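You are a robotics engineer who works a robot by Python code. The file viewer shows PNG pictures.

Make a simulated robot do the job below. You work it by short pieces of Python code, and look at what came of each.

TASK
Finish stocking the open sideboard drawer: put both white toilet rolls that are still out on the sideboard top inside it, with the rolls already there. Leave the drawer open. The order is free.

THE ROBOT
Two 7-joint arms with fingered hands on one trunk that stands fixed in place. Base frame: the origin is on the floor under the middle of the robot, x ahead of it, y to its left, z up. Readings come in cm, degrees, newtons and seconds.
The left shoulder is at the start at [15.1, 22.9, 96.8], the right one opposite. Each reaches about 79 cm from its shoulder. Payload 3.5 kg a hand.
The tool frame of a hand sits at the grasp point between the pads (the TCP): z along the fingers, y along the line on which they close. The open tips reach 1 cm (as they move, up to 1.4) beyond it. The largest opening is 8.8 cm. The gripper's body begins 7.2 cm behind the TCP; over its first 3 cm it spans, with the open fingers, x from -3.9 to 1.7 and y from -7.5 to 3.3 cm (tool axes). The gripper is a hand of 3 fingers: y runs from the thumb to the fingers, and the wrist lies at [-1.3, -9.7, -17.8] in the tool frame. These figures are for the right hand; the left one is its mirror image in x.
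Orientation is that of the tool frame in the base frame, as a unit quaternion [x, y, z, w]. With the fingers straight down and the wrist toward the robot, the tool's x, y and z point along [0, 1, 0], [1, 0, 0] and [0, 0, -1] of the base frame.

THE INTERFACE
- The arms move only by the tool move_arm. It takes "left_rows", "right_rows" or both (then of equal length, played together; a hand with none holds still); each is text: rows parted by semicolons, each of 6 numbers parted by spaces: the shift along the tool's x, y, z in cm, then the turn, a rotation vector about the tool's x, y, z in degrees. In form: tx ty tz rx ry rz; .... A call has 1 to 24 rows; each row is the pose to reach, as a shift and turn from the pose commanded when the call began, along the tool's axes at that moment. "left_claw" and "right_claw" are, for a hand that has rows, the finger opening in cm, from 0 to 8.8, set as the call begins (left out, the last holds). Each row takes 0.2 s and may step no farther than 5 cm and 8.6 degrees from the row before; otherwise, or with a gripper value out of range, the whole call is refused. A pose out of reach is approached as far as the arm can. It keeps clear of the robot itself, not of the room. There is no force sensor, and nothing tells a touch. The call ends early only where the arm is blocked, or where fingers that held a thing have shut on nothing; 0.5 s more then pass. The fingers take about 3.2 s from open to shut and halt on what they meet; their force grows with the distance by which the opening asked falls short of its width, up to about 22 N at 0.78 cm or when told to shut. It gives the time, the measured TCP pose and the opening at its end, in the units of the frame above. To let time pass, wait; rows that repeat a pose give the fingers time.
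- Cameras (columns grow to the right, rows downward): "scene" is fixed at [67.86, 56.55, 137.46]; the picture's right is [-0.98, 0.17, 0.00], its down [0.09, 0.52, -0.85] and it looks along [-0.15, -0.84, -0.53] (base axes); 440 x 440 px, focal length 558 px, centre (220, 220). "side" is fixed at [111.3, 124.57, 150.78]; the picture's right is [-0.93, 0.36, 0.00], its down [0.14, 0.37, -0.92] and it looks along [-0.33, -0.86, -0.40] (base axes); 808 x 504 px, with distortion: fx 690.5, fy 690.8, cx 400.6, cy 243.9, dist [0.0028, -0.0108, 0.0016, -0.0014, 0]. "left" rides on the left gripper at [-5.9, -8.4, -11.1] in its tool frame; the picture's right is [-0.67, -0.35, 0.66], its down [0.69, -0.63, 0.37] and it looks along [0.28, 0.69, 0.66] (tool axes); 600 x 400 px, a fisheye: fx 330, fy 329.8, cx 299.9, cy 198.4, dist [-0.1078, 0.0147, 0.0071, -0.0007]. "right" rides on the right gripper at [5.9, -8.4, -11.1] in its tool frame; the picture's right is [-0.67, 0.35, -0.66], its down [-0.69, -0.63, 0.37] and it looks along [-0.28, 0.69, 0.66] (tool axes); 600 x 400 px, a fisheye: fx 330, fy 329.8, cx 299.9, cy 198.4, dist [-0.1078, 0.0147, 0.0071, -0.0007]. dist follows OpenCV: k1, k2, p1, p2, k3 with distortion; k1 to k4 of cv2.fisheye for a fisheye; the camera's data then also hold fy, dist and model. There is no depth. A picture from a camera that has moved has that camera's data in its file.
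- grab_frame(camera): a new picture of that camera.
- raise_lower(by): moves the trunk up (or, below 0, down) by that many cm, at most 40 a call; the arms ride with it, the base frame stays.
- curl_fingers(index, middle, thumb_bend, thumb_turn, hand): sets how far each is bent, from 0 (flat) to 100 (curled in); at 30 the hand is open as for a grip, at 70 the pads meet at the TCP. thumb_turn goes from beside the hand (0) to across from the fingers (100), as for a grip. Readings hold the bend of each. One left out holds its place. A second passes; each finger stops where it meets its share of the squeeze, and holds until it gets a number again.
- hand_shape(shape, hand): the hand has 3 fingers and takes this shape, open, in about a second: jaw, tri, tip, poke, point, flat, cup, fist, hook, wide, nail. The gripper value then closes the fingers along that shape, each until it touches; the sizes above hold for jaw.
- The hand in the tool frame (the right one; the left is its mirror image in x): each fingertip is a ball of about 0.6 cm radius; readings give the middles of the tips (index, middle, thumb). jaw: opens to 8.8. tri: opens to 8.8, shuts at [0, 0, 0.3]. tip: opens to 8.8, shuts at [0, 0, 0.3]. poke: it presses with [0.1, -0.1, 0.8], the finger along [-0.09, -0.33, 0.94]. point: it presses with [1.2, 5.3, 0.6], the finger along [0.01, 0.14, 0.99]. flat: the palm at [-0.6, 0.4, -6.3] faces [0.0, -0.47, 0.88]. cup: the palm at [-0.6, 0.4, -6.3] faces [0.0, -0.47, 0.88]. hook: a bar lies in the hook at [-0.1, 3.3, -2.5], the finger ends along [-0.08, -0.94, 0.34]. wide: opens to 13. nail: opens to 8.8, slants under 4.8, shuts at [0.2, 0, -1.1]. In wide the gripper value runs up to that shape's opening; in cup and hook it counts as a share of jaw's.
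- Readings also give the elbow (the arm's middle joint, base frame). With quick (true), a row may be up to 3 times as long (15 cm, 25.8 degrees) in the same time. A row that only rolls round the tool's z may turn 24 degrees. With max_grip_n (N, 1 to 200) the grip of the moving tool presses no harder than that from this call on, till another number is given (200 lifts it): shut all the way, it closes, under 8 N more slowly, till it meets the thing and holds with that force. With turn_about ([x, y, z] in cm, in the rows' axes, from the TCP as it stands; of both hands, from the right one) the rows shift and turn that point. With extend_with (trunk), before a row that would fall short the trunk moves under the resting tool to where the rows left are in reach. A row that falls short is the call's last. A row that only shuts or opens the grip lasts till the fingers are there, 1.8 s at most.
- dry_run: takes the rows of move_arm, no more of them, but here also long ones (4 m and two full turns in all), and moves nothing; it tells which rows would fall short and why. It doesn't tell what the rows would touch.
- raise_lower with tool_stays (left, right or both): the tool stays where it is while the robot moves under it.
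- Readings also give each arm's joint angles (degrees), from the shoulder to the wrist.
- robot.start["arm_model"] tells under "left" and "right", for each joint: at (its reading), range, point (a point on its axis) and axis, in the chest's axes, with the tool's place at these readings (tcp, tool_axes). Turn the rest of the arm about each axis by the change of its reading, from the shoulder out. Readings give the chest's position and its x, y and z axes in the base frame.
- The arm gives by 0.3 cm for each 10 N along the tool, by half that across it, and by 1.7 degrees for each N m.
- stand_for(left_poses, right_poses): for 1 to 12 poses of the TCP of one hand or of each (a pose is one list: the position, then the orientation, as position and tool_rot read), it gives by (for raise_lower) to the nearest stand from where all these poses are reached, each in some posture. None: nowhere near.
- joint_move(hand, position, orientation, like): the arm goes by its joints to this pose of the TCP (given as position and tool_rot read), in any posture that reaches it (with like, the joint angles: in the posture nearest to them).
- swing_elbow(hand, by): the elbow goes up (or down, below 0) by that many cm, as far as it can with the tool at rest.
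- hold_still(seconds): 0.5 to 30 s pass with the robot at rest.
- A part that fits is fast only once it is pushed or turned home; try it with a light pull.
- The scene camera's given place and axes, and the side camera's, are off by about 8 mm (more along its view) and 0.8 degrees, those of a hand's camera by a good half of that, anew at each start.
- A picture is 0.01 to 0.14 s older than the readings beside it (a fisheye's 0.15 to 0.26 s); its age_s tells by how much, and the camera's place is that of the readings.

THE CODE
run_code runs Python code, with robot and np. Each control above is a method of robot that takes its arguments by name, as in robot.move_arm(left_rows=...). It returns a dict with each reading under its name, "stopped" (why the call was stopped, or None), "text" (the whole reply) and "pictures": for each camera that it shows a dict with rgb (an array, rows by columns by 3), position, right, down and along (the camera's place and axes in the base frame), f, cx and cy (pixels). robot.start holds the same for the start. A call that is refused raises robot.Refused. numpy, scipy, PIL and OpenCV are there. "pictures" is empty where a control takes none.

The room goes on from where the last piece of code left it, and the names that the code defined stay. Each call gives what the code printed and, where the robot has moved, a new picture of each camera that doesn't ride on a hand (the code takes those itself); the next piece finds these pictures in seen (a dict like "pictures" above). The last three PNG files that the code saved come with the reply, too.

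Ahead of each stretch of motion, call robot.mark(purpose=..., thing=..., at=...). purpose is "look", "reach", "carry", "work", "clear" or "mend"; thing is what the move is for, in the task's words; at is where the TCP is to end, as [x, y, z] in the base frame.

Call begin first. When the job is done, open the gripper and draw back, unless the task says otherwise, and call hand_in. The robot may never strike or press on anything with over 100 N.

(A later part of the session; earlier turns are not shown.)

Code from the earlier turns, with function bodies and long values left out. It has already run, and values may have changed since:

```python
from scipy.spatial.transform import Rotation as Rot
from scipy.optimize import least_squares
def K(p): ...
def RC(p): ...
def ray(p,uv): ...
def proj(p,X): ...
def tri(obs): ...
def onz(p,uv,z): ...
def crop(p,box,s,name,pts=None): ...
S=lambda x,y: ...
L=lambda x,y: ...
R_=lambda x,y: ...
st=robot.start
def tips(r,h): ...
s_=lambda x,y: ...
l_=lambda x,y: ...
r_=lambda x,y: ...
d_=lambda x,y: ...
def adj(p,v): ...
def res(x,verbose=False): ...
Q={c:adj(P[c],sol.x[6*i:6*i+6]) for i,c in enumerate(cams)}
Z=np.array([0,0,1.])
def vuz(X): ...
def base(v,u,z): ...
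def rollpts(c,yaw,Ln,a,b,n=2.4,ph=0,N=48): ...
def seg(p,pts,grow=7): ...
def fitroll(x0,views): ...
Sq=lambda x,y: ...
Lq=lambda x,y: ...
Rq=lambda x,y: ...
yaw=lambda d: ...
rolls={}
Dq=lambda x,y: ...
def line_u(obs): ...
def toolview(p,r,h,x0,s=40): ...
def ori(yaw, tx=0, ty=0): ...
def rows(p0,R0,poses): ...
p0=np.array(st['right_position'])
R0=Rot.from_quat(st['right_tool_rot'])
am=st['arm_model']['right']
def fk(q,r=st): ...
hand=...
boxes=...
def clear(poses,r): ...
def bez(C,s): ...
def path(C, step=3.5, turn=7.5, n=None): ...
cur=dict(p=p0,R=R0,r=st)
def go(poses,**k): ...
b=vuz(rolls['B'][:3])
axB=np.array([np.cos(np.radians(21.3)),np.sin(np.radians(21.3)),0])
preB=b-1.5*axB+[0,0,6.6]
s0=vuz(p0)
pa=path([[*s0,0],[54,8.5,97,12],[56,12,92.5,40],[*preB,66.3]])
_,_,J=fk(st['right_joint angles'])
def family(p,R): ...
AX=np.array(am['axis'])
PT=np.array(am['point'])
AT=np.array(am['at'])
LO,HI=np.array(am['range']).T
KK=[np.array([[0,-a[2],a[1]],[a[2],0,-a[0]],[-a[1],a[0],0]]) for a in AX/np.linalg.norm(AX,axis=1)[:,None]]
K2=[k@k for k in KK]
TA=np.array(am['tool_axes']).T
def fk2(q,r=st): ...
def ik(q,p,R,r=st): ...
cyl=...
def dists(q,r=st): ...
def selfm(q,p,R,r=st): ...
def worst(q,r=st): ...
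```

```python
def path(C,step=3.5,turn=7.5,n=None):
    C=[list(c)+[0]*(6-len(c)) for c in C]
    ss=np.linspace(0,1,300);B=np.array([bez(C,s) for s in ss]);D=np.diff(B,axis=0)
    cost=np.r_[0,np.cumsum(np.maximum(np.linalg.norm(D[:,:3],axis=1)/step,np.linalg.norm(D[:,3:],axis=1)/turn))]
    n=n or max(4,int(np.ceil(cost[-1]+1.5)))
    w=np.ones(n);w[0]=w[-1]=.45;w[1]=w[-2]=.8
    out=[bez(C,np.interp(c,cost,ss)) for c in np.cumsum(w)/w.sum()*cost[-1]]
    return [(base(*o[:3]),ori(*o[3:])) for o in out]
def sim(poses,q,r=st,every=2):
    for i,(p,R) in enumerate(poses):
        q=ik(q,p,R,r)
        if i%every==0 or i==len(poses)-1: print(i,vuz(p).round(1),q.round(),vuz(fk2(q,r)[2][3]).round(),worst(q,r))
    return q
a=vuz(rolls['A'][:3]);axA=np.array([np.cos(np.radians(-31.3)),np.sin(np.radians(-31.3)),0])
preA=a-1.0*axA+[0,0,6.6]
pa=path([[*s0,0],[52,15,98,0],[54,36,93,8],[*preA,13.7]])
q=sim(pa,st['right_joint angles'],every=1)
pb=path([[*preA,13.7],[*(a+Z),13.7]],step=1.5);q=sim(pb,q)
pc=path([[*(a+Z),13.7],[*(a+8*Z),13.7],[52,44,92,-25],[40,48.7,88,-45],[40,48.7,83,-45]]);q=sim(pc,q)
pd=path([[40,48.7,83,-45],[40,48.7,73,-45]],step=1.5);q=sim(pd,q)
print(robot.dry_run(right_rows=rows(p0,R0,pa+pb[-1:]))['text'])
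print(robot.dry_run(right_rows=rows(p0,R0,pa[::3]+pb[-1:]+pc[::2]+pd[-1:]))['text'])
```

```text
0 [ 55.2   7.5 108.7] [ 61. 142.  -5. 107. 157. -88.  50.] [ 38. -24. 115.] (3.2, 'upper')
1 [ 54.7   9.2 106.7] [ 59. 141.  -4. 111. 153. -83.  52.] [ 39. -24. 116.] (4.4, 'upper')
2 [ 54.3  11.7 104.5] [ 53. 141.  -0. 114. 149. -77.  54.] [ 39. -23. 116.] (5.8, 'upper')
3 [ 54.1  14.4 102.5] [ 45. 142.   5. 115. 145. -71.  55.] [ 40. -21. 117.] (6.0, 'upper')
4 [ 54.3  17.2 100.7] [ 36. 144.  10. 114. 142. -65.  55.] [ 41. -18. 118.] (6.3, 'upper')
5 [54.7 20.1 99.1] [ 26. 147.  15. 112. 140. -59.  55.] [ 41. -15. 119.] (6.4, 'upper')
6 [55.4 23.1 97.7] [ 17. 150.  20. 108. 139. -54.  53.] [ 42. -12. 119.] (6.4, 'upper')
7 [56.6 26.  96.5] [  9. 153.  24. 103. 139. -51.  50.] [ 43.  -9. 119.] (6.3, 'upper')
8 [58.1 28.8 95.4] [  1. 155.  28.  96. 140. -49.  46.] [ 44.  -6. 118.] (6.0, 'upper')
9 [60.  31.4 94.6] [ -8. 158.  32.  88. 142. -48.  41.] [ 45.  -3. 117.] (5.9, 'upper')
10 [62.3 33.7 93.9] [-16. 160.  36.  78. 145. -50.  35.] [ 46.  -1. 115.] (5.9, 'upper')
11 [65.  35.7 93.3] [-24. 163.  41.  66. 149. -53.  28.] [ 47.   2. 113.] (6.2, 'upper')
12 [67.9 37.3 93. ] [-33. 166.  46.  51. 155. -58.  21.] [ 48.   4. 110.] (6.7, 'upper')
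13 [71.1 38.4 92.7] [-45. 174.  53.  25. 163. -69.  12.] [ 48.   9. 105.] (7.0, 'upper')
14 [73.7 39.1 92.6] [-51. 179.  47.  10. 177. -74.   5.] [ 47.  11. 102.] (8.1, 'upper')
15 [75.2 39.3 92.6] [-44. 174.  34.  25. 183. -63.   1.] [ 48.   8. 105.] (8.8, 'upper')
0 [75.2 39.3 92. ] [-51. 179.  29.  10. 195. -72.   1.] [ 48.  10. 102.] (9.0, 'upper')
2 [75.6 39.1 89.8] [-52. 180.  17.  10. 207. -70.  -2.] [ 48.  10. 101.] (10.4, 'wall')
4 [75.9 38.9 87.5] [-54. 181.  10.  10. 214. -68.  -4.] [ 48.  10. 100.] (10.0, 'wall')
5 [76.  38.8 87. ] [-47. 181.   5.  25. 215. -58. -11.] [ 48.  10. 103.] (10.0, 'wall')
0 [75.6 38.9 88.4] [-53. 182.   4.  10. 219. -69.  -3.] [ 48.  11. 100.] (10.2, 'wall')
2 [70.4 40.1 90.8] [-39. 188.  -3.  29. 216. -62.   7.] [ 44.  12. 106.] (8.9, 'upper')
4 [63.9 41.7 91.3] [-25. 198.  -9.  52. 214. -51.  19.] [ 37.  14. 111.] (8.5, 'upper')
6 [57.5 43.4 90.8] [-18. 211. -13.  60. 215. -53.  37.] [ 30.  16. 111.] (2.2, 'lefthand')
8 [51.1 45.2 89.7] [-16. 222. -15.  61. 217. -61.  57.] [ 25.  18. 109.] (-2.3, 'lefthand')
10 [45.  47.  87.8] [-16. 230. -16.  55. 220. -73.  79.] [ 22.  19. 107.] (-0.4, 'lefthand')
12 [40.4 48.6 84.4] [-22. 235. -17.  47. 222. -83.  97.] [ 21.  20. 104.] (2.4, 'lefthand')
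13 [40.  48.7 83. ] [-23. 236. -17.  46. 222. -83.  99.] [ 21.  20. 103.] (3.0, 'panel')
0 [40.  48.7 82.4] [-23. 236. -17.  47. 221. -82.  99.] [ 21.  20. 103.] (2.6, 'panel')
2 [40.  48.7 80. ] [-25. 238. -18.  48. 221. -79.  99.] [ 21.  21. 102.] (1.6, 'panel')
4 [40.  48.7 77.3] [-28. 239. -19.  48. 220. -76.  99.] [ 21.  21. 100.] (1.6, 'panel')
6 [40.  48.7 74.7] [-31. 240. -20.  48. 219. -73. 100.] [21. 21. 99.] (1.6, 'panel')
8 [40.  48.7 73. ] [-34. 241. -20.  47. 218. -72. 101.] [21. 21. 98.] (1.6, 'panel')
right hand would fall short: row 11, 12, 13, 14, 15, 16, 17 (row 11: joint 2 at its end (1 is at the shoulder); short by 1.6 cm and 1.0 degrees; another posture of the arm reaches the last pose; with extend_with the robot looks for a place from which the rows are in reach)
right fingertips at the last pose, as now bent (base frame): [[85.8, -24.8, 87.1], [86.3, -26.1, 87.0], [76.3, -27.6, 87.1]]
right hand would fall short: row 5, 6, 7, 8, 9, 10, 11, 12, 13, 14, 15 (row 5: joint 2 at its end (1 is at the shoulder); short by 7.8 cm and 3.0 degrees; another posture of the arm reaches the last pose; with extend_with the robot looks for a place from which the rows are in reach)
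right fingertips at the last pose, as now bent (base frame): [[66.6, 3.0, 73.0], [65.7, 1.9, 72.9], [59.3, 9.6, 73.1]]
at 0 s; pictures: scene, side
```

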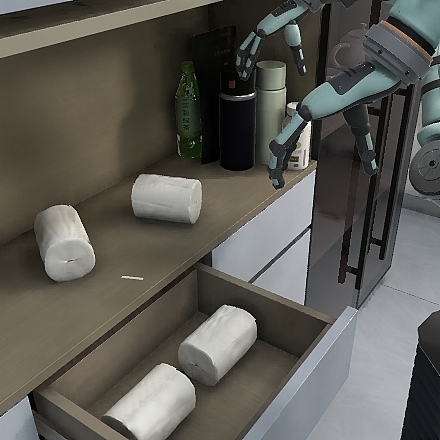

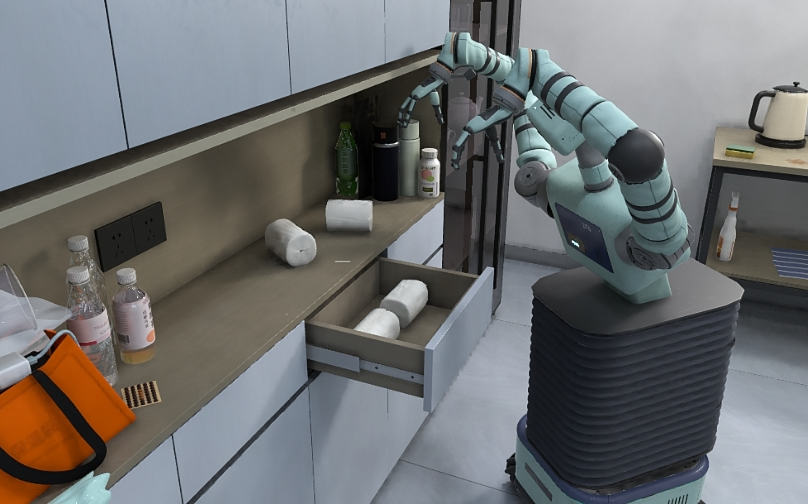

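```python
def bott(q,r=st):
    o=dists(q,r);return round(float(min(o[k] for k in ['white','mint','black','pouch','green'])),1),round(float(o['tall']),1),round(float(o['upper']),1)
for tx,ty in [(5,-15),(5,-20),(10,-10),(10,-15),(10,-20),(15,-5),(15,-10),(15,-15),(15,-20),(20,-10)]:
    R=ori(66.3,tx,ty);F=selfm([140,86,-120,80,158,-70,-45],base(*b)+Z,R);F.sort(key=lambda q:q[2])
    print(tx,ty)
    for q in F[:9:4]: print('   ',q.round(),vuz(fk2(q)[2][3]).round(),bott(q))
for by in [0]:
    print(robot.stand_for(right_poses=[list(base(*a)+Z)+list(ori(13.7).as_quat()),list(base(*a)+7*Z)+list(ori(13.7).as_quat())])['text'])
crop(Q['side'],(480,20,720,320),4,'a.png',proj(Q['side'],[st['left_elbow'],st['right_elbow']]))
```

```text
5 -15
    [ 157.   89. -142.   85.  160.  -60.  -57.] [ 53. -13. 110.] (3.3, 3.2, 7.9)
    [ 147.   92. -128.   85.  154.  -63.  -51.] [ 54. -14. 108.] (2.1, 2.1, 9.4)
    [ 136.   94. -113.   86.  149.  -67.  -46.] [ 54. -15. 106.] (1.4, 1.4, 10.7)
5 -20
    [ 159.   92. -143.   90.  152.  -54.  -57.] [ 53. -15. 109.] (3.0, 2.3, 8.3)
    [ 149.   95. -128.   90.  146.  -58.  -51.] [ 53. -15. 108.] (2.1, 1.3, 9.8)
    [ 137.   97. -114.   91.  143.  -61.  -47.] [ 54. -16. 106.] (1.5, 0.7, 11.0)
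10 -10
    [ 151.   85. -136.   80.  161.  -69.  -49.] [ 54. -11. 110.] (4.2, 4.7, 7.6)
    [ 142.   88. -122.   80.  154.  -73.  -44.] [ 54. -12. 108.] (3.0, 3.7, 9.1)
    [ 132.   90. -107.   81.  150.  -77.  -39.] [ 55. -12. 106.] (2.1, 2.9, 10.6)
10 -15
    [ 158.   86. -144.   85.  157.  -61.  -53.] [ 53. -12. 111.] (4.5, 4.3, 7.1)
    [ 149.   90. -130.   85.  150.  -66.  -47.] [ 54. -13. 109.] (3.2, 3.0, 8.6)
    [ 138.   92. -115.   86.  146.  -70.  -42.] [ 54. -14. 107.] (2.3, 2.2, 10.1)
10 -20
    [ 160.   89. -144.   89.  149.  -56.  -53.] [ 53. -14. 110.] (4.2, 3.2, 7.5)
    [ 151.   92. -130.   90.  143.  -60.  -47.] [ 53. -14. 108.] (3.0, 2.1, 9.0)
    [ 140.   95. -115.   90.  139.  -64.  -43.] [ 54. -15. 107.] (2.2, 1.4, 10.4)
15 -5
    [ 146.   82. -131.   74.  161.  -79.  -42.] [ 54.  -9. 109.] (5.0, 6.6, 7.7)
    [ 137.   84. -116.   75.  155.  -83.  -36.] [ 55. -10. 107.] (3.5, 5.5, 9.3)
    [ 127.   86. -101.   75.  151.  -88.  -31.] [ 56. -10. 105.] (2.6, 4.9, 10.8)
15 -10
    [ 154.   81. -141.   79.  160.  -69.  -48.] [ 53. -10. 111.] (6.0, 6.3, 6.5)
    [ 146.   85. -127.   80.  153.  -74.  -41.] [ 54. -11. 109.] (4.3, 5.0, 8.1)
    [ 136.   88. -112.   80.  148.  -79.  -36.] [ 55. -11. 107.] (3.0, 4.1, 9.7)
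15 -15
    [ 157.   84. -142.   85.  153.  -64.  -48.] [ 53. -11. 111.] (5.5, 5.1, 6.7)
    [ 148.   88. -128.   85.  146.  -69.  -42.] [ 54. -12. 109.] (4.1, 3.8, 8.3)
    [ 138.   90. -113.   85.  142.  -74.  -37.] [ 55. -13. 107.] (2.9, 3.0, 9.8)
15 -20
    [ 159.   87. -142.   89.  145.  -59.  -48.] [ 53. -13. 111.] (5.1, 4.0, 7.1)
    [ 150.   90. -128.   90.  139.  -64.  -42.] [ 54. -13. 109.] (3.8, 2.8, 8.7)
    [ 139.   93. -113.   90.  136.  -69.  -38.] [ 54. -14. 107.] (2.9, 2.0, 10.1)
20 -10
    [ 155.   78. -143.   79.  158.  -71.  -45.] [ 53.  -8. 112.] (7.2, 7.6, 6.0)
    [ 147.   83. -129.   79.  151.  -76.  -38.] [ 54.  -9. 110.] (5.3, 6.2, 7.6)
    [ 138.   85. -114.   80.  146.  -82.  -33.] [ 55. -10. 108.] (3.8, 5.2, 9.2)
by: None
at 0 s; pictures: scene, side, a.png
```

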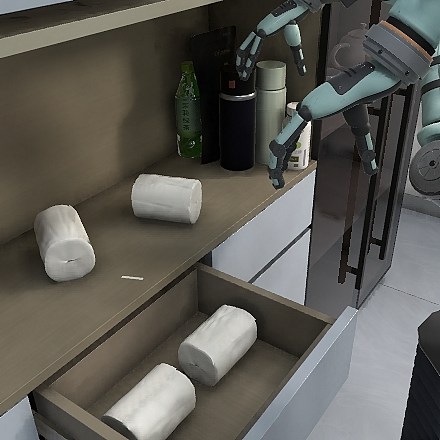

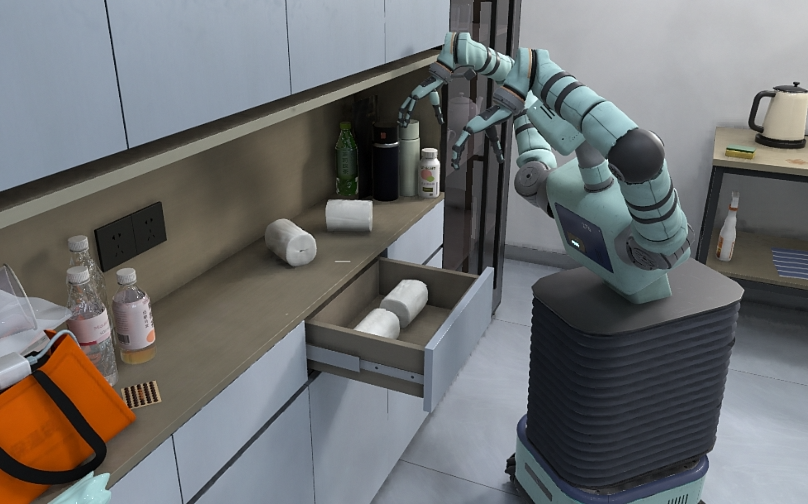

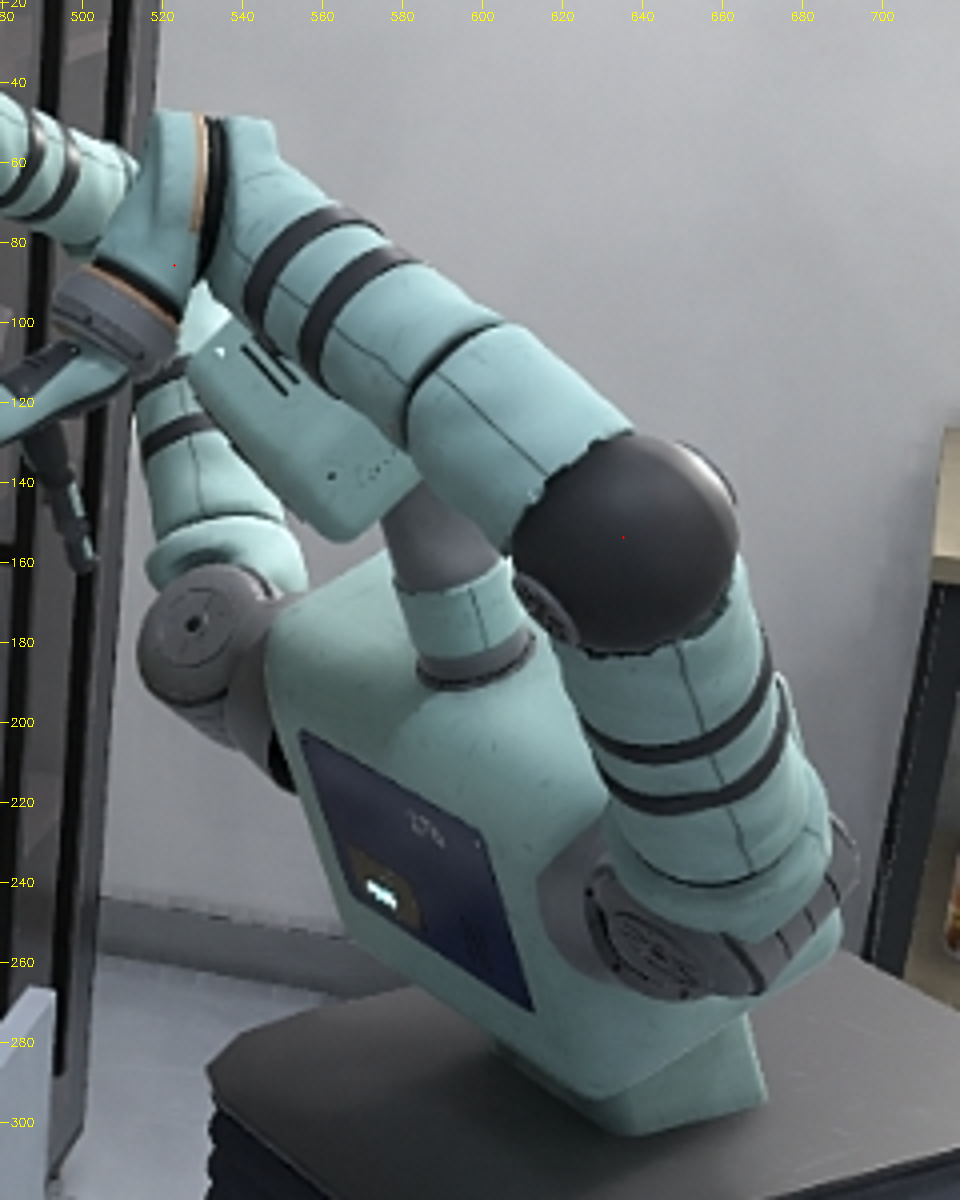

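```python
def dists(q,r=st):
    p,M,J,_=fk2(q,r)
    c=vuz([p+M@c for c,_ in hand]+[J[3]+(J[5]-J[3])*s for s in np.linspace(0,.9,10)]);ra=np.r_[[a for _,a in hand],5,[4.3]*9]
    o={n:(np.linalg.norm(c-np.clip(c,lo,hi),axis=1)-ra).min() for n,(lo,hi) in boxes.items()}
    for n,(v,u,rr,zt) in cyl.items(): o[n]=(np.hypot(np.maximum(np.hypot(c[:,0]-v,c[:,1]-u)-rr,0),np.maximum(c[:,2]-zt,0))-ra).min()
    return o
for tx,ty in [(0,0),(-5,0),(-10,0),(-15,0),(-5,-10),(-10,-10),(0,-15)]:
    R=ori(13.7,tx,ty);p=base(*a)+Z;F=selfm([100,45,-50,30,140,-80,0],p,R);F=[q for q in F if np.linalg.norm(fk2(q)[0]-p)<.1];F.sort(key=lambda q:q[2])
    print('A',tx,ty,robot.stand_for(right_poses=[list(p)+list(R.as_quat())])['text'])
    for q in F[::max(1,len(F)//3)]: print('   ',q.round(),vuz(fk2(q)[2][3]).round())
for u in (31.8,48.7):
  for tx,ty in [(0,0),(8,-10)]:
    R=ori(-45,tx,ty);p=base(40,u,73);F=selfm([100,45,-50,70,100,-100,80],p,R);F=[q for q in F if np.linalg.norm(fk2(q)[0]-p)<.1];F.sort(key=lambda q:q[2])
    print('pl',u,tx,ty)
    for q in F[::max(1,len(F)//5)]: print('   ',q.round(),vuz(fk2(q)[2][3]).round(),worst(q))
```

```text
A 0 0 by: None
    [ 131.   47. -128.   37.  159.  -56.    4.] [ 52.   9. 105.]
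    [111.  49. -59.  37. 104. -78.  20.] [54.  8. 99.]
    [103.  30.  11.  36.  49. -99.  15.] [52. 13. 94.]
A -5 0 by: None
    [ 136.   51. -136.   47.  160.  -43.    1.] [ 52.   7. 107.]
    [110.  55. -66.  48. 105. -68.  23.] [56.  5. 99.]
    [ 97.  31.   8.  47.  54. -98.  17.] [52. 11. 91.]
A -10 0 by: 0.0
    [ 139.   53. -139.   55.  159.  -31.   -2.] [ 53.   6. 109.]
    [111.  60. -74.  56. 104. -58.  25.] [ 56.   3. 100.]
    [ 91.  35.   1.  55.  61. -93.  20.] [53.  9. 89.]
    [108.   9.  66.  56.   3. -96. -12.] [45. 19. 92.]
A -15 0 by: 0.0
    [ 141.   54. -143.   62.  160.  -21.   -7.] [ 52.   5. 110.]
    [113.  64. -81.  63. 101. -47.  28.] [ 57.   1. 100.]
    [ 87.  38.  -3.  61.  63. -87.  21.] [54.  7. 87.]
    [105.   6.  66.  62.   7. -94. -16.] [44. 19. 91.]
A -5 -10 by: 0.0
    [ 141.   47. -144.   53.  149.  -37.    8.] [ 51.   8. 109.]
    [114.  56. -75.  54.  97. -67.  29.] [ 56.   5. 100.]
    [ 95.  32.  -1.  53.  52. -98.  20.] [52. 11. 90.]
    [109.   7.  64.  54.  -9. -92. -14.] [44. 20. 93.]
A -10 -10 by: 0.0
    [ 143.   50. -144.   60.  138.  -27.   14.] [ 51.   7. 110.]
    [112.  60. -75.  61.  91. -61.  34.] [ 56.   3. 100.]
    [ 90.  33.  -1.  60.  51. -95.  21.] [53. 10. 88.]
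    [106.   4.  63.  61.  -5. -91. -17.] [43. 20. 91.]
A 0 -15 by: None
    [ 139.   43. -144.   47.  150.  -46.   10.] [ 50.  10. 108.]
    [115.  51. -74.  48.  96. -75.  28.] [ 55.   7. 100.]
    [  99.   29.    1.   47.   45. -101.   17.] [51. 13. 91.]
pl 31.8 0 0
    [ 166.   11. -143.  114.  121.  -51.  161.] [ 31.  17. 116.] (1.6, 'panel')
    [ 164.   13. -142.  114.  120.  -54.  163.] [ 32.  17. 116.] (1.6, 'panel')
    [ 163.   15. -140.  114.  118.  -57.  165.] [ 33.  17. 116.] (1.6, 'panel')
    [ 161.   17. -138.  114.  117.  -61.  167.] [ 35.  17. 116.] (1.6, 'panel')
    [ 159.   19. -136.  114.  116.  -64.  168.] [ 36.  17. 115.] (1.6, 'panel')
    [ 158.   21. -134.  114.  116.  -67.  170.] [ 37.  16. 115.] (1.6, 'panel')
pl 31.8 8 -10
    [ 163.   13. -145.  106.  140.  -55.  136.] [ 33.  17. 116.] (1.6, 'panel')
    [ 159.   18. -139.  106.  134.  -62.  143.] [ 36.  17. 115.] (1.6, 'panel')
    [ 154.   24. -133.  106.  130.  -71.  150.] [ 39.  16. 114.] (1.6, 'panel')
    [ 149.   28. -126.  107.  127.  -80.  155.] [ 42.  16. 112.] (1.6, 'panel')
    [ 143.   32. -119.  107.  125.  -89.  161.] [ 45.  15. 110.] (1.6, 'panel')
    [ 136.   35. -112.  107.  124.  -99.  165.] [ 47.  14. 107.] (1.6, 'panel')
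pl 48.7 0 0
    [ 148.   -2. -144.   62.  147.  -72.  136.] [ 31.  23. 106.] (1.6, 'panel')
    [ 134.   10. -116.   63.  123.  -95.  152.] [ 38.  22. 103.] (1.6, 'panel')
    [ 116.   13.  -85.   63.  106. -124.  162.] [42. 21. 95.] (1.6, 'panel')
    [  99.    6.  -53.   63.   89. -152.  167.] [40. 21. 86.] (1.6, 'panel')
    [  88.   -8.  -27.   62.   56. -158.  152.] [35. 21. 81.] (-2.7, 'panel')
    [  84.  -19.   -8.   62.   20. -144.  129.] [30. 21. 80.] (-3.5, 'panel')
pl 48.7 8 -10
    [ 140.   -2. -142.   46.  161.  -88.  123.] [ 32.  24. 103.] (1.6, 'panel')
    [ 129.    6. -111.   47.  134. -106.  138.] [ 37.  23. 100.] (1.6, 'panel')
    [ 115.    7.  -78.   47.  111. -129.  149.] [39. 23. 94.] (1.6, 'panel')
    [ 102.   -0.  -44.   46.   88. -152.  154.] [37. 22. 88.] (1.6, 'panel')
    [  96.  -12.  -14.   46.   53. -155.  142.] [33. 23. 85.] (0.0, 'panel')
at 0 s; pictures: scene, side
```

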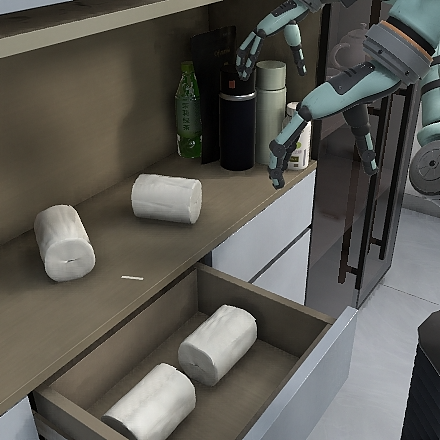

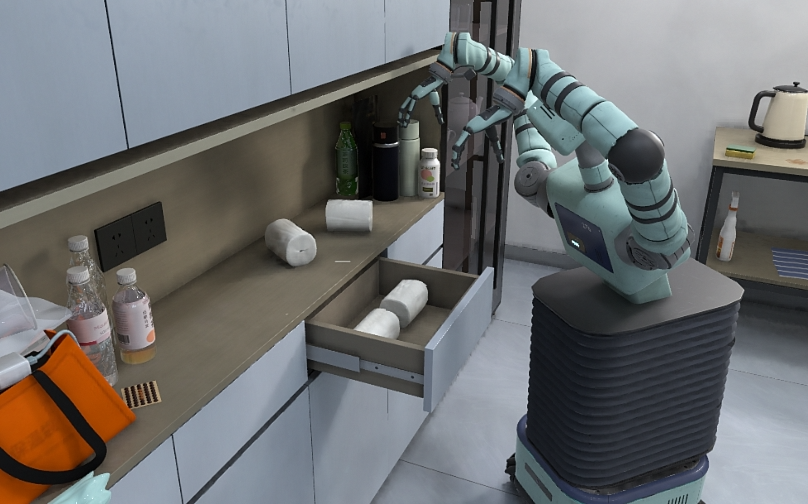

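```python
def grasp(c,yw,tx,ty,d=0.8):
    return np.array(c)+vuz(ori(yw,tx,0).apply([0,-.1,-d]))
def back(g,yw,tx,ty,d): return g+vuz(ori(yw,tx,ty).apply([0,0,-d]))
oB=(66.3,10,-13);gB=grasp(b,*oB);preB=back(gB,*oB,5.5)
print(gB,preB)
qs=np.array(st['right_joint angles'])
for ent in [[58,15,93.5,45,8,-10],[62,15,93.5,55,10,-13],[65,15,93.5,62,10,-13],[*preB,*oB]]:
    F=selfm([150,86,-132,90,150,-65,-30],base(*ent[:3]),ori(*ent[3:]));qe=min(F,key=lambda q:abs(q[2]+138))
    print(ent,qe.round())
    for s in np.linspace(0,1,11):
        q=qs+(qe-qs)*s;p,M,J,_=fk2(q);print('   ',vuz(p).round(),vuz(J[5]).round(),vuz(J[3]).round(),bott(q))
    q=sim(path([ent,[*preB,*oB],[*preB,*oB],[*gB,*oB]],step=2),qe,every=3)
```

```text
[71.38 17.34 86.76] [69.89 17.76 92.03]
[58, 15, 93.5, 45, 8, -10] [ 165.  104. -120.  116.  132.  -81.   15.]
    [ 55.   6. 110.] [ 49.  -1. 128.] [ 38. -25. 115.] (19.3, 12.4, 2.9)
    [ 58.   4. 109.] [ 52.  -5. 126.] [ 39. -27. 113.] (15.8, 9.4, 0.8)
    [ 59.   3. 106.] [ 55.  -6. 124.] [ 41. -28. 110.] (13.4, 6.7, -0.4)
    [ 61.   3. 104.] [ 57.  -7. 121.] [ 42. -28. 108.] (10.8, 4.8, -2.3)
    [ 61.   4. 101.] [ 59.  -6. 119.] [ 44. -28. 106.] (9.0, 3.6, -1.0)
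    [61.  6. 99.] [ 60.  -5. 116.] [ 46. -27. 105.] (7.7, 3.1, 1.1)
    [61.  8. 97.] [ 60.  -2. 115.] [ 48. -26. 104.] (6.5, 2.9, 2.8)
    [60. 10. 96.] [ 60.   1. 114.] [ 49. -24. 104.] (6.2, 2.8, 3.9)
    [59. 12. 95.] [ 59.   3. 113.] [ 51. -23. 104.] (6.5, 2.8, 4.6)
    [59. 14. 94.] [ 58.   6. 112.] [ 51. -21. 106.] (7.2, 2.3, 5.1)
    [58. 15. 94.] [ 56.   8. 112.] [ 51. -20. 107.] (8.0, 2.2, 5.5)
0 [58.9 15.2 93.4] [ 164.  103. -121.  114.  133.  -80.   11.] [ 51. -20. 107.] (2.1, 'tall')
3 [64.2 16.4 92.7] [ 158.   98. -121.  100.  140.  -76.  -12.] [ 52. -17. 108.] (2.2, 'tall')
6 [69.6 17.5 90.8] [ 148.   91. -120.   85.  150.  -76.  -36.] [ 54. -14. 109.] (3.7, 'tall')
9 [71.4 17.3 86.8] [ 142.   90. -120.   84.  150.  -70.  -44.] [ 54. -13. 107.] (3.8, 'mint')
[62, 15, 93.5, 55, 10, -13] [ 165.  101. -125.  107.  137.  -80.   -6.]
    [ 55.   6. 110.] [ 49.  -1. 128.] [ 38. -25. 115.] (19.3, 12.4, 2.9)
    [ 58.   4. 109.] [ 53.  -5. 126.] [ 39. -27. 113.] (15.4, 9.0, 0.4)
    [ 60.   3. 106.] [ 56.  -7. 124.] [ 41. -28. 110.] (12.6, 6.0, -1.4)
    [ 62.   3. 104.] [ 58.  -8. 121.] [ 43. -28. 108.] (10.0, 3.8, -3.3)
    [ 63.   4. 101.] [ 60.  -7. 118.] [ 45. -28. 106.] (8.1, 2.5, -0.8)
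    [63.  6. 99.] [ 62.  -5. 116.] [ 47. -27. 105.] (6.2, 1.9, 1.4)
    [63.  8. 97.] [ 63.  -2. 114.] [ 49. -25. 104.] (4.8, 1.8, 3.2)
    [63. 11. 96.] [ 63.   1. 113.] [ 50. -24. 104.] (4.5, 1.9, 4.3)
    [62. 13. 94.] [ 62.   4. 113.] [ 51. -22. 105.] (4.9, 2.2, 5.0)
    [62. 14. 94.] [ 62.   6. 112.] [ 52. -20. 106.] (5.8, 1.9, 5.1)
    [62. 15. 93.] [ 60.   8. 113.] [ 52. -19. 108.] (7.0, 2.2, 4.9)
0 [62.7 15.3 93.4] [ 164.  100. -125.  105.  138.  -79.   -9.] [ 52. -18. 108.] (2.2, 'tall')
3 [67.3 16.8 92.4] [ 156.   94. -125.   92.  146.  -76.  -28.] [ 53. -15. 109.] (3.0, 'tall')
6 [70.8 17.5 88.9] [ 147.   90. -124.   84.  151.  -72.  -42.] [ 54. -13. 109.] (4.1, 'tall')
8 [71.4 17.3 86.8] [ 144.   90. -124.   84.  151.  -69.  -45.] [ 54. -13. 108.] (4.1, 'mint')
[65, 15, 93.5, 62, 10, -13] [ 168.   98. -133.   98.  145.  -78.  -23.]
    [ 55.   6. 110.] [ 49.  -1. 128.] [ 38. -25. 115.] (19.3, 12.4, 2.9)
    [ 58.   4. 109.] [ 53.  -5. 126.] [ 39. -27. 113.] (15.1, 8.5, -0.0)
    [ 61.   3. 106.] [ 57.  -8. 123.] [ 41. -28. 110.] (12.0, 5.1, -2.5)
    [ 62.   3. 104.] [ 60.  -8. 121.] [ 43. -28. 108.] (9.1, 2.7, -3.1)
    [ 64.   4. 101.] [ 62.  -7. 118.] [ 46. -27. 106.] (7.1, 1.3, -0.2)
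    [64.  6. 99.] [ 64.  -5. 115.] [ 48. -26. 105.] (4.5, 0.9, 2.2)
    [64.  9. 97.] [ 65.  -2. 113.] [ 49. -24. 104.] (3.1, 0.9, 4.0)
    [64. 11. 95.] [ 66.   1. 112.] [ 51. -22. 104.] (3.0, 1.2, 5.2)
    [64. 13. 94.] [ 66.   4. 112.] [ 52. -21. 105.] (3.6, 1.7, 5.7)
    [64. 15. 93.] [ 65.   6. 112.] [ 52. -19. 107.] (4.8, 1.8, 5.6)
    [65. 15. 93.] [ 64.   8. 113.] [ 52. -18. 109.] (6.5, 2.5, 4.9)
0 [65.7 15.4 93.3] [ 166.   96. -133.   96.  146.  -77.  -26.] [ 52. -17. 110.] (2.7, 'tall')
3 [70.  17.5 90.9] [ 155.   89. -131.   84.  154.  -73.  -41.] [ 53. -13. 110.] (4.5, 'tall')
6 [71.4 17.3 86.8] [ 149.   88. -131.   83.  154.  -67.  -47.] [ 54. -12. 109.] (4.6, 'tall')
[np.float64(69.88868431712287), np.float64(17.756216611663447), np.float64(92.03447700474278), 66.3, 10, -13] [ 161.   86. -139.   82.  159.  -72.  -44.]
    [ 55.   6. 110.] [ 49.  -1. 128.] [ 38. -25. 115.] (19.3, 12.4, 2.9)
    [ 59.   4. 108.] [ 54.  -5. 126.] [ 40. -26. 112.] (14.8, 7.7, -0.6)
    [ 62.   4. 106.] [ 59.  -8. 123.] [ 43. -27. 110.] (11.3, 3.8, -4.8)
    [ 64.   4. 103.] [ 63.  -8. 119.] [ 45. -27. 107.] (7.8, 1.3, -1.6)
    [ 65.   6. 100.] [ 66.  -6. 116.] [ 48. -26. 105.] (4.2, 0.2, 1.9)
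    [66.  9. 97.] [ 69.  -4. 113.] [ 50. -24. 104.] (1.3, 0.0, 4.9)
    [67. 12. 94.] [ 70.  -0. 110.] [ 52. -21. 104.] (0.4, 0.6, 7.1)
    [67. 15. 92.] [ 70.   4. 109.] [ 53. -19. 105.] (1.2, 1.0, 8.4)
    [67. 17. 91.] [ 70.   7. 109.] [ 53. -16. 107.] (2.7, 1.8, 8.7)
    [68. 18. 91.] [ 70.   9. 109.] [ 53. -14. 109.] (4.7, 3.5, 8.1)
    [70. 18. 92.] [ 70.  11. 111.] [ 52. -12. 112.] (7.3, 5.5, 6.4)
0 [70.1 17.7 91.4] [ 160.   86. -139.   83.  158.  -71.  -45.] [ 52. -12. 111.] (5.4, 'tall')
3 [71.2 17.4 87.4] [ 155.   86. -139.   83.  157.  -66.  -50.] [ 53. -12. 110.] (5.2, 'tall')
4 [71.4 17.3 86.8] [ 154.   86. -139.   83.  157.  -65.  -51.] [ 53. -12. 110.] (5.2, 'tall')
at 0 s; pictures: none, as the robot has not moved
```

```python
import time
sh=np.array([15.1,-22.9,96.8]);wt=np.array([-1.3,-9.7,-17.8])
def probe(q,dist):
    p,M,J,_=fk2(np.array(q,float));d=J[5]-sh;d/=np.linalg.norm(d)
    w=sh+d*dist;r=robot.stand_for(right_poses=[[float(x) for x in np.r_[w-M@wt,Rot.from_matrix(M).as_quat()]]])
    return d,r.get('by')
t=time.time()
for q in [[140,20,0,20,0,-50,0],[165,25,0,20,0,-50,0],[170,30,0,60,0,-50,0],[-20,40,0,20,0,-50,0],[-45,60,0,20,0,-50,0],[-40,85,0,20,0,-50,0]]:
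    o=[probe(q,D) for D in (52,55,58,61,64,68,74)]
    print(o[0][0],[x[1] for x in o],round(time.time()-t))
```

```text
[0.81 0.21 0.55] [10.0, 10.0, None, None, None, None, None] 1
[0.48 0.16 0.86] [10.0, 20.0, 30.0, 30.0, 40.0, 40.0, 40.0] 2
[0.07 0.09 0.99] [10.0, 10.0, 20.0, 20.0, 20.0, 30.0, 30.0] 3
[-0.46 -0.61 -0.64] [0.0, 0.0, 0.0, None, None, None, None] 4
[-0.55 -0.8  -0.23] [0.0, 0.0, None, None, None, None, None] 5
[-0.19 -0.98 -0.09] [0.0, 0.0, None, None, None, None, None] 6
at 0 s; pictures: scene, side
```

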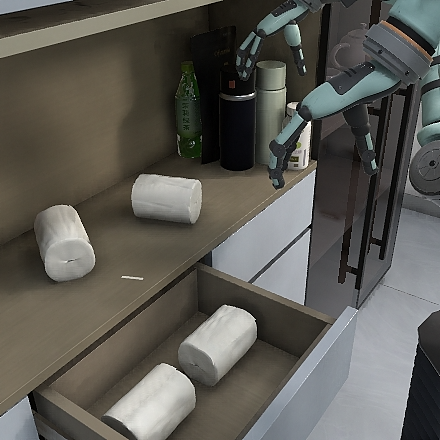

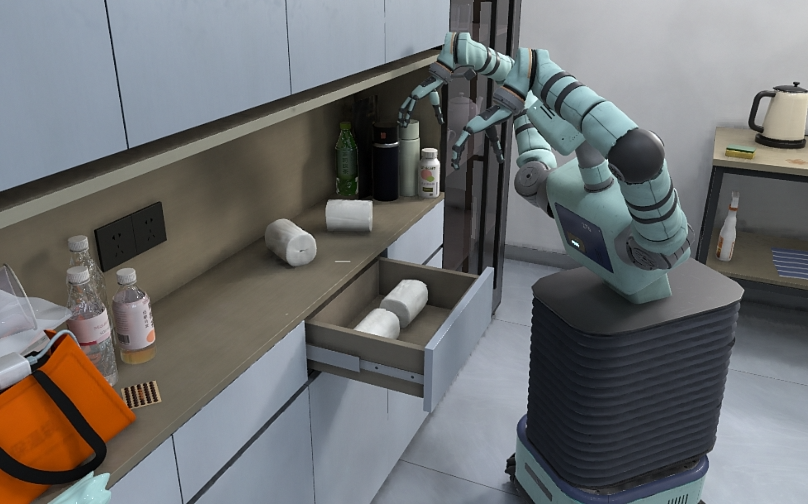

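```python
print('tall bottom',vuz(onz(*Sq(1172,802),0)),vuz(onz(*Sq(1075,925),0)),vuz(tri([Sq(1172,802),(Q['side'],(500.6,301.5))])[0]))
def stand(by,k=0.6):
    th=np.radians(24.3-k*by)
    return {'chest position':[23.6*np.sin(th),0,95.19+by],'chest axes':[[np.cos(th),0,-np.sin(th)],[0,1,0],[np.sin(th),0,np.cos(th)]]}
boxes['lefthand']=([25,33,120.5],[36,45,145])
r10=stand(10)
q=qs.copy()
for by in range(1,11): q=ik(q,p0,R0,stand(by))
print(q.round(),vuz(fk2(q,r10)[2][3]))
oB=(66.3,6,-8);gB=grasp(b,*oB);preB=back(gB,*oB,5.5)
print('in');q=sim(path([[*s0,0],[54,8.5,97,12],[56,12,92.5,40,3,-4],[*preB,*oB]]),q,r10)
q=sim(path([[*preB,*oB],[*gB,*oB]]),q,r10,9)
oP=(-45,6,-8);gP=grasp([40,31.8,72.1],*oP)
print('carry');q=sim(path([[*gB,*oB],[*(gB+8*Z),*oB],[52,27,93,10,6,-8],[40,31.8,88,*oP],[40,31.8,83,*oP]]),q,r10,3)
q=sim(path([[40,31.8,83,*oP],[*gP,*oP]]),q,r10,9)
oA=(13.7,-4,0);gA=grasp(a,*oA);preA=back(gA,*oA,5.5)
print('toA');q=sim(path([[*gP,*oP],[40,31.8,95,*oP],[45,35,96,-20,0,0],[*preA,*oA]]),q,r10,4)
q=sim(path([[*preA,*oA],[*gA,*oA]]),q,r10,9)
oP2=(-45,0,0)
print('carry');q=sim(path([[*gA,*oA],[*(gA+8*Z),*oA],[52,44,92,-25],[40,48.7,88,*oP2],[40,48.7,83,*oP2]]),q,r10,4)
q=sim(path([[40,48.7,83,*oP2],[40,48.7,73,*oP2]]),q,r10,9)
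```

```text
tall bottom [  61.32 -106.57    0.  ] [ 61.76 -74.55   0.  ] [ 57.83 -93.55   9.21]
[ 62. 134. -19. 121. 139. -75.  52.] [ 39.42 -27.53 122.78]
in
0 [ 55.4   6.8 108.4] [ 64. 133. -22. 124. 136. -72.  51.] [ 40. -28. 122.] (3.0, 'upper')
2 [ 55.1   8.1 102.6] [ 67. 128. -33. 130. 127. -62.  45.] [ 42. -28. 120.] (3.8, 'upper')
4 [56.4 10.1 97.3] [ 66. 119. -40. 128. 121. -57.  29.] [ 46. -26. 117.] (3.9, 'upper')
6 [59.2 12.3 94.4] [ 66. 108. -42. 118. 123. -61.  11.] [ 50. -24. 114.] (3.2, 'tall')
8 [63.7 14.7 92.8] [ 68.  95. -42. 102. 129. -72.  -8.] [ 53. -20. 109.] (0.5, 'tall')
10 [69.1 17.  92.2] [ 74.  82. -43.  82. 134. -87. -24.] [ 55. -15. 106.] (1.9, 'tall')
11 [70.5 17.5 92.2] [ 76.  79. -43.  76. 135. -91. -28.] [ 56. -13. 106.] (2.7, 'mint')
0 [70.6 17.5 91.2] [ 75.  79. -43.  76. 134. -89. -29.] [ 56. -13. 105.] (2.5, 'mint')
3 [71.4 17.3 86.8] [ 70.  77. -43.  74. 131. -85. -35.] [ 56. -13. 103.] (1.8, 'white')
carry
0 [71.1 17.4 88.3] [ 72.  78. -43.  76. 131. -85. -32.] [ 56. -13. 104.] (2.4, 'mint')
3 [64.6 20.6 91.7] [ 78.  83. -48.  98. 115. -76.   7.] [ 55. -14. 107.] (2.0, 'tall')
6 [57.8 23.8 91.7] [ 87.  79. -57. 113.  99. -85.  56.] [ 56. -11. 108.] (4.3, 'mint')
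9 [51.5 26.8 90.6] [  98.   68.  -68.  118.   99. -106.  104.] [ 56.  -5. 109.] (7.1, 'mint')
12 [45.5 29.4 88.5] [ 110.   53.  -82.  115.  111. -120.  145.] [ 54.   4. 111.] (7.5, 'upper')
15 [40.4 31.6 84.5] [ 116.   38.  -93.  105.  122. -121.  173.] [ 49.  11. 112.] (4.9, 'panel')
16 [40.  31.8 83. ] [ 115.   37.  -94.  104.  121. -121.  175.] [ 49.  12. 111.] (3.4, 'panel')
0 [40.  31.8 81.7] [ 113.   36.  -94.  104.  119. -120.  175.] [ 49.  12. 110.] (2.4, 'panel')
4 [40.  31.8 72.9] [ 102.   31.  -96.   98.  106. -116.  174.] [ 49.  13. 103.] (1.6, 'panel')
toA
0 [40.  31.8 74.4] [ 104.   32.  -96.   99.  108. -116.  174.] [ 49.  13. 104.] (1.6, 'panel')
4 [41.6 32.5 86.9] [ 117.   41.  -91.  106.  120. -122.  168.] [ 50.  10. 113.] (7.5, 'panel')
8 [51.9 35.  93.7] [ 106.   53.  -71.  102.  100. -115.  125.] [ 54.   3. 110.] (7.2, 'lefthand')
12 [65.  37.1 93.4] [ 94.  56. -56.  79.  85. -86.  69.] [ 55.   1. 105.] (6.7, 'upper')
16 [75.7 38.4 92.3] [ 97.  44. -48.  36.  92. -70.  16.] [ 53.   7. 105.] (8.2, 'upper')
0 [75.8 38.4 91.3] [ 96.  43. -48.  36.  92. -69.  15.] [ 53.   7. 105.] (9.1, 'wall')
3 [75.9 38.7 86.8] [ 93.  41. -49.  34.  90. -63.  12.] [ 52.   7. 103.] (8.9, 'wall')
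carry
0 [75.6 38.8 88.2] [ 94.  42. -49.  36.  90. -65.  15.] [ 53.   7. 103.] (9.2, 'wall')
4 [64.  41.6 91.5] [ 97.  46. -60.  70.  80. -87.  77.] [ 53.   6. 105.] (8.7, 'upper')
8 [51.2 45.1 89.9] [ 104.   31.  -69.   74.   88. -115.  126.] [ 49.  13. 106.] (9.5, 'lefthand')
12 [40.4 48.6 84.4] [ 108.   10.  -76.   56.   98. -126.  155.] [ 40.  20. 104.] (4.4, 'panel')
13 [40.  48.7 83. ] [ 107.    8.  -77.   55.   97. -124.  155.] [ 39.  20. 103.] (3.0, 'panel')
0 [40.  48.7 81.7] [ 105.    7.  -77.   54.   95. -123.  155.] [ 39.  20. 103.] (2.1, 'panel')
4 [40.  48.7 73. ] [  98.    1.  -81.   44.   84. -109.  148.] [36. 20. 98.] (1.6, 'panel')
at 0 s; pictures: none, as the robot has not moved
```

```python
boxes['tall']=([59.2,-90,0],[90,-20.7,200])
def run(poses,q,r):
    m=[];
    for p,R in poses: q=ik(q,p,R,r);m.append(bott(q,r))
    return q,np.min(m,axis=0)
for by in (10,13,16,20):
  r_=stand(by);q0=qs.copy()
  for k in np.linspace(0,by,10): q0=ik(q0,p0,R0,stand(k))
  for tx,ty in [(0,0),(6,0),(6,-8),(10,-8),(6,-15)]:
    oB=(66.3,tx,ty);gB=grasp(b,*oB);preB=back(gB,*oB,5.5);oP=(-45,tx,ty);gP=grasp([40,31.8,72.1],*oP)
    q1,m1=run(path([[*s0,0],[53,8.5,97,12],[53,12,92.5,40,tx/2,ty/2],[*preB,*oB]])+path([[*preB,*oB],[*gB,*oB]]),q0,r_)
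    q2,m2=run(path([[*gB,*oB],[*(gB+8*Z),*oB],[58,31,93,20,tx,ty],[40,31.8,88,*oP],[40,31.8,83,*oP]])+path([[40,31.8,83,*oP],[*gP,*oP]]),q1,r_)
    print(by,tx,ty,q1.round(),vuz(fk2(q1,r_)[2][3]).round(),m1,'|',q2.round(),m2)
```

```text
10 0 0 [ 75.  75. -49.  64. 145. -89. -38.] [ 56. -12. 104.] [2.1 1.2 3.2] | [ 103.   31. -100.  104.   98. -117.  186.] [2.1 2.8 7.6]
10 6 0 [ 75.  73. -46.  65. 138. -95. -31.] [ 56. -11. 103.] [1.9 0.8 3.2] | [ 101.   34.  -96.  104.   97. -111.  179.] [2.5 4.4 6.9]
10 6 -8 [ 70.  77. -43.  74. 131. -84. -35.] [ 56. -13. 103.] [1.8 1.  3.2] | [ 103.   31.  -97.   98.  106. -115.  173.] [2.4 3.3 6.9]
10 10 -8 [ 71.  75. -41.  74. 127. -89. -30.] [ 56. -12. 103.] [1.4 0.8 3.2] | [ 101.   33.  -95.   98.  106. -112.  169.] [2.  4.3 6.4]
10 6 -15 [ 66.  80. -41.  82. 125. -76. -37.] [ 55. -15. 103.] [1.9 0.8 3.2] | [ 104.   27.  -98.   92.  113. -118.  169.] [2.  2.  7.2]
13 0 0 [ 71.  71. -48.  61. 142. -88. -41.] [ 55. -11. 105.] [2.6 1.2 3.2] | [  94.   29.  -96.   99.   92. -118.  183.] [2.6 2.9 7.6]
13 6 0 [ 72.  69. -45.  62. 136. -92. -35.] [ 55. -10. 105.] [3.5 1.  3.2] | [  93.   32.  -94.  100.   92. -112.  176.] [3.5 4.5 6.9]
13 6 -8 [ 67.  73. -43.  72. 128. -82. -38.] [ 55. -13. 105.] [2.7 1.2 3.2] | [  95.   28.  -95.   93.  100. -115.  171.] [2.8 3.5 6.9]
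13 10 -8 [ 68.  71. -42.  72. 124. -86. -33.] [ 55. -12. 104.] [3.1 1.  3.2] | [  94.   30.  -93.   93.  100. -112.  166.] [3.3 4.5 6.4]
13 6 -15 [ 63.  76. -41.  79. 122. -73. -40.] [ 55. -15. 105.] [2.3 1.  3.2] | [  96.   25.  -95.   87.  107. -119.  167.] [2.4 2.4 7.2]
16 0 0 [ 67.  66. -46.  56. 139. -87. -45.] [ 55. -10. 106.] [3.3 1.3 3.2] | [  84.   26.  -92.   94.   85. -120.  179.] [3.3 3.2 6.8]
16 6 0 [ 68.  65. -45.  57. 133. -91. -39.] [ 55.  -9. 106.] [4.2 1.2 3.2] | [  85.   29.  -91.   94.   86. -112.  172.] [4.4 4.8 6.9]
16 6 -8 [ 63.  69. -42.  68. 125. -80. -41.] [ 54. -12. 106.] [3.3 1.4 3.2] | [  86.   25.  -91.   88.   94. -116.  168.] [3.4 3.9 6.9]
16 10 -8 [ 65.  67. -42.  68. 121. -84. -37.] [ 54. -11. 106.] [4.  1.2 3.2] | [  86.   27.  -90.   88.   94. -112.  163.] [4.1 4.9 6.4]
16 6 -15 [ 59.  72. -40.  76. 119. -72. -43.] [ 54. -14. 106.] [2.8 1.2 3.2] | [  87.   22.  -91.   81.  100. -121.  164.] [3.  2.9 7.2]
20 0 0 [ 64.  59. -44.  48. 136. -87. -50.] [ 53.  -9. 108.] [4.4 1.8 3.2] | [  71.   22.  -85.   85.   73. -119.  170.] [4.7 3.9 5.9]
20 6 0 [ 65.  58. -44.  49. 130. -89. -45.] [ 54.  -8. 108.] [5.4 1.8 3.2] | [  74.   25.  -87.   86.   76. -110.  166.] [6.  5.4 6. ]
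20 6 -8 [ 60.  63. -42.  61. 122. -78. -46.] [ 53. -11. 108.] [4.5 1.8 3.2] | [  75.   21.  -86.   79.   84. -115.  161.] [4.7 4.6 6.5]
20 10 -8 [ 61.  62. -43.  62. 118. -80. -42.] [ 53. -10. 108.] [5.3 1.7 3.2] | [  76.   23.  -86.   79.   85. -110.  157.] [5.4 5.6 6.4]
20 6 -15 [ 56.  66. -41.  70. 116. -69. -48.] [ 53. -14. 108.] [3.9 1.8 3.2] | [  76.   17.  -84.   72.   89. -121.  157.] [4.1 3.7 7. ]
at 0 s; pictures: none, as the robot has not moved
```

```python
robot.mark(purpose='reach',thing='nearer white toilet roll on the sideboard top',at=[float(x) for x in p0])
r=robot.raise_lower(by=10,tool_stays='right');print(r['text']);cur['r']=r
print(vuz(r['right_elbow']),vuz(r['right_position']),vuz(fk2(np.array(r['right_joint angles']),r)[0]))
```

```text
time: 2.2
left_position: [49.25, 5.83, 121.44]
left_tool_rot: [0.706, 0.708, 0.002, 0.0]
left_gripper_width: 8.77
left_shape: jaw
left_bend: [30.0, 30.0, 30.0, 97.0]
left_fingertips: [[-0.53, 4.88, 0.21], [0.92, 4.98, 0.32], [0.07, -4.97, 0.15]]
left_joint angles: [150.3, 56.5, -88.6, 92.8, 136.6, -106.1, 101.3]
left_elbow: [28.06, 32.78, 131.72]
right_position: [44.05, -34.72, 109.6]
right_tool_rot: [0.706, 0.708, -0.001, -0.002]
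right_gripper_width: 8.79
right_shape: jaw
right_bend: [30.0, 30.0, 30.0, 97.0]
right_fingertips: [[0.49, 4.89, 0.22], [-0.91, 4.95, 0.29], [0.05, -5.01, 0.06]]
right_joint angles: [45.5, 129.0, -10.9, 119.4, 132.6, -70.9, 53.6]
right_elbow: [8.05, -48.01, 124.51]
trunk travel left (down, up): [-15.4, 30.1]
chest position: [4.5, -0.15, 107.29]
chest axes: [[0.9711, 0.0002, -0.2389], [0.0, 1.0, 0.001], [0.2389, -0.0009, 0.9711]]
[ 39.64 -28.26 124.51] [ 55.7   6.6 109.6] [ 55.4    6.39 110.15]
at 2 s; pictures: scene, side
```

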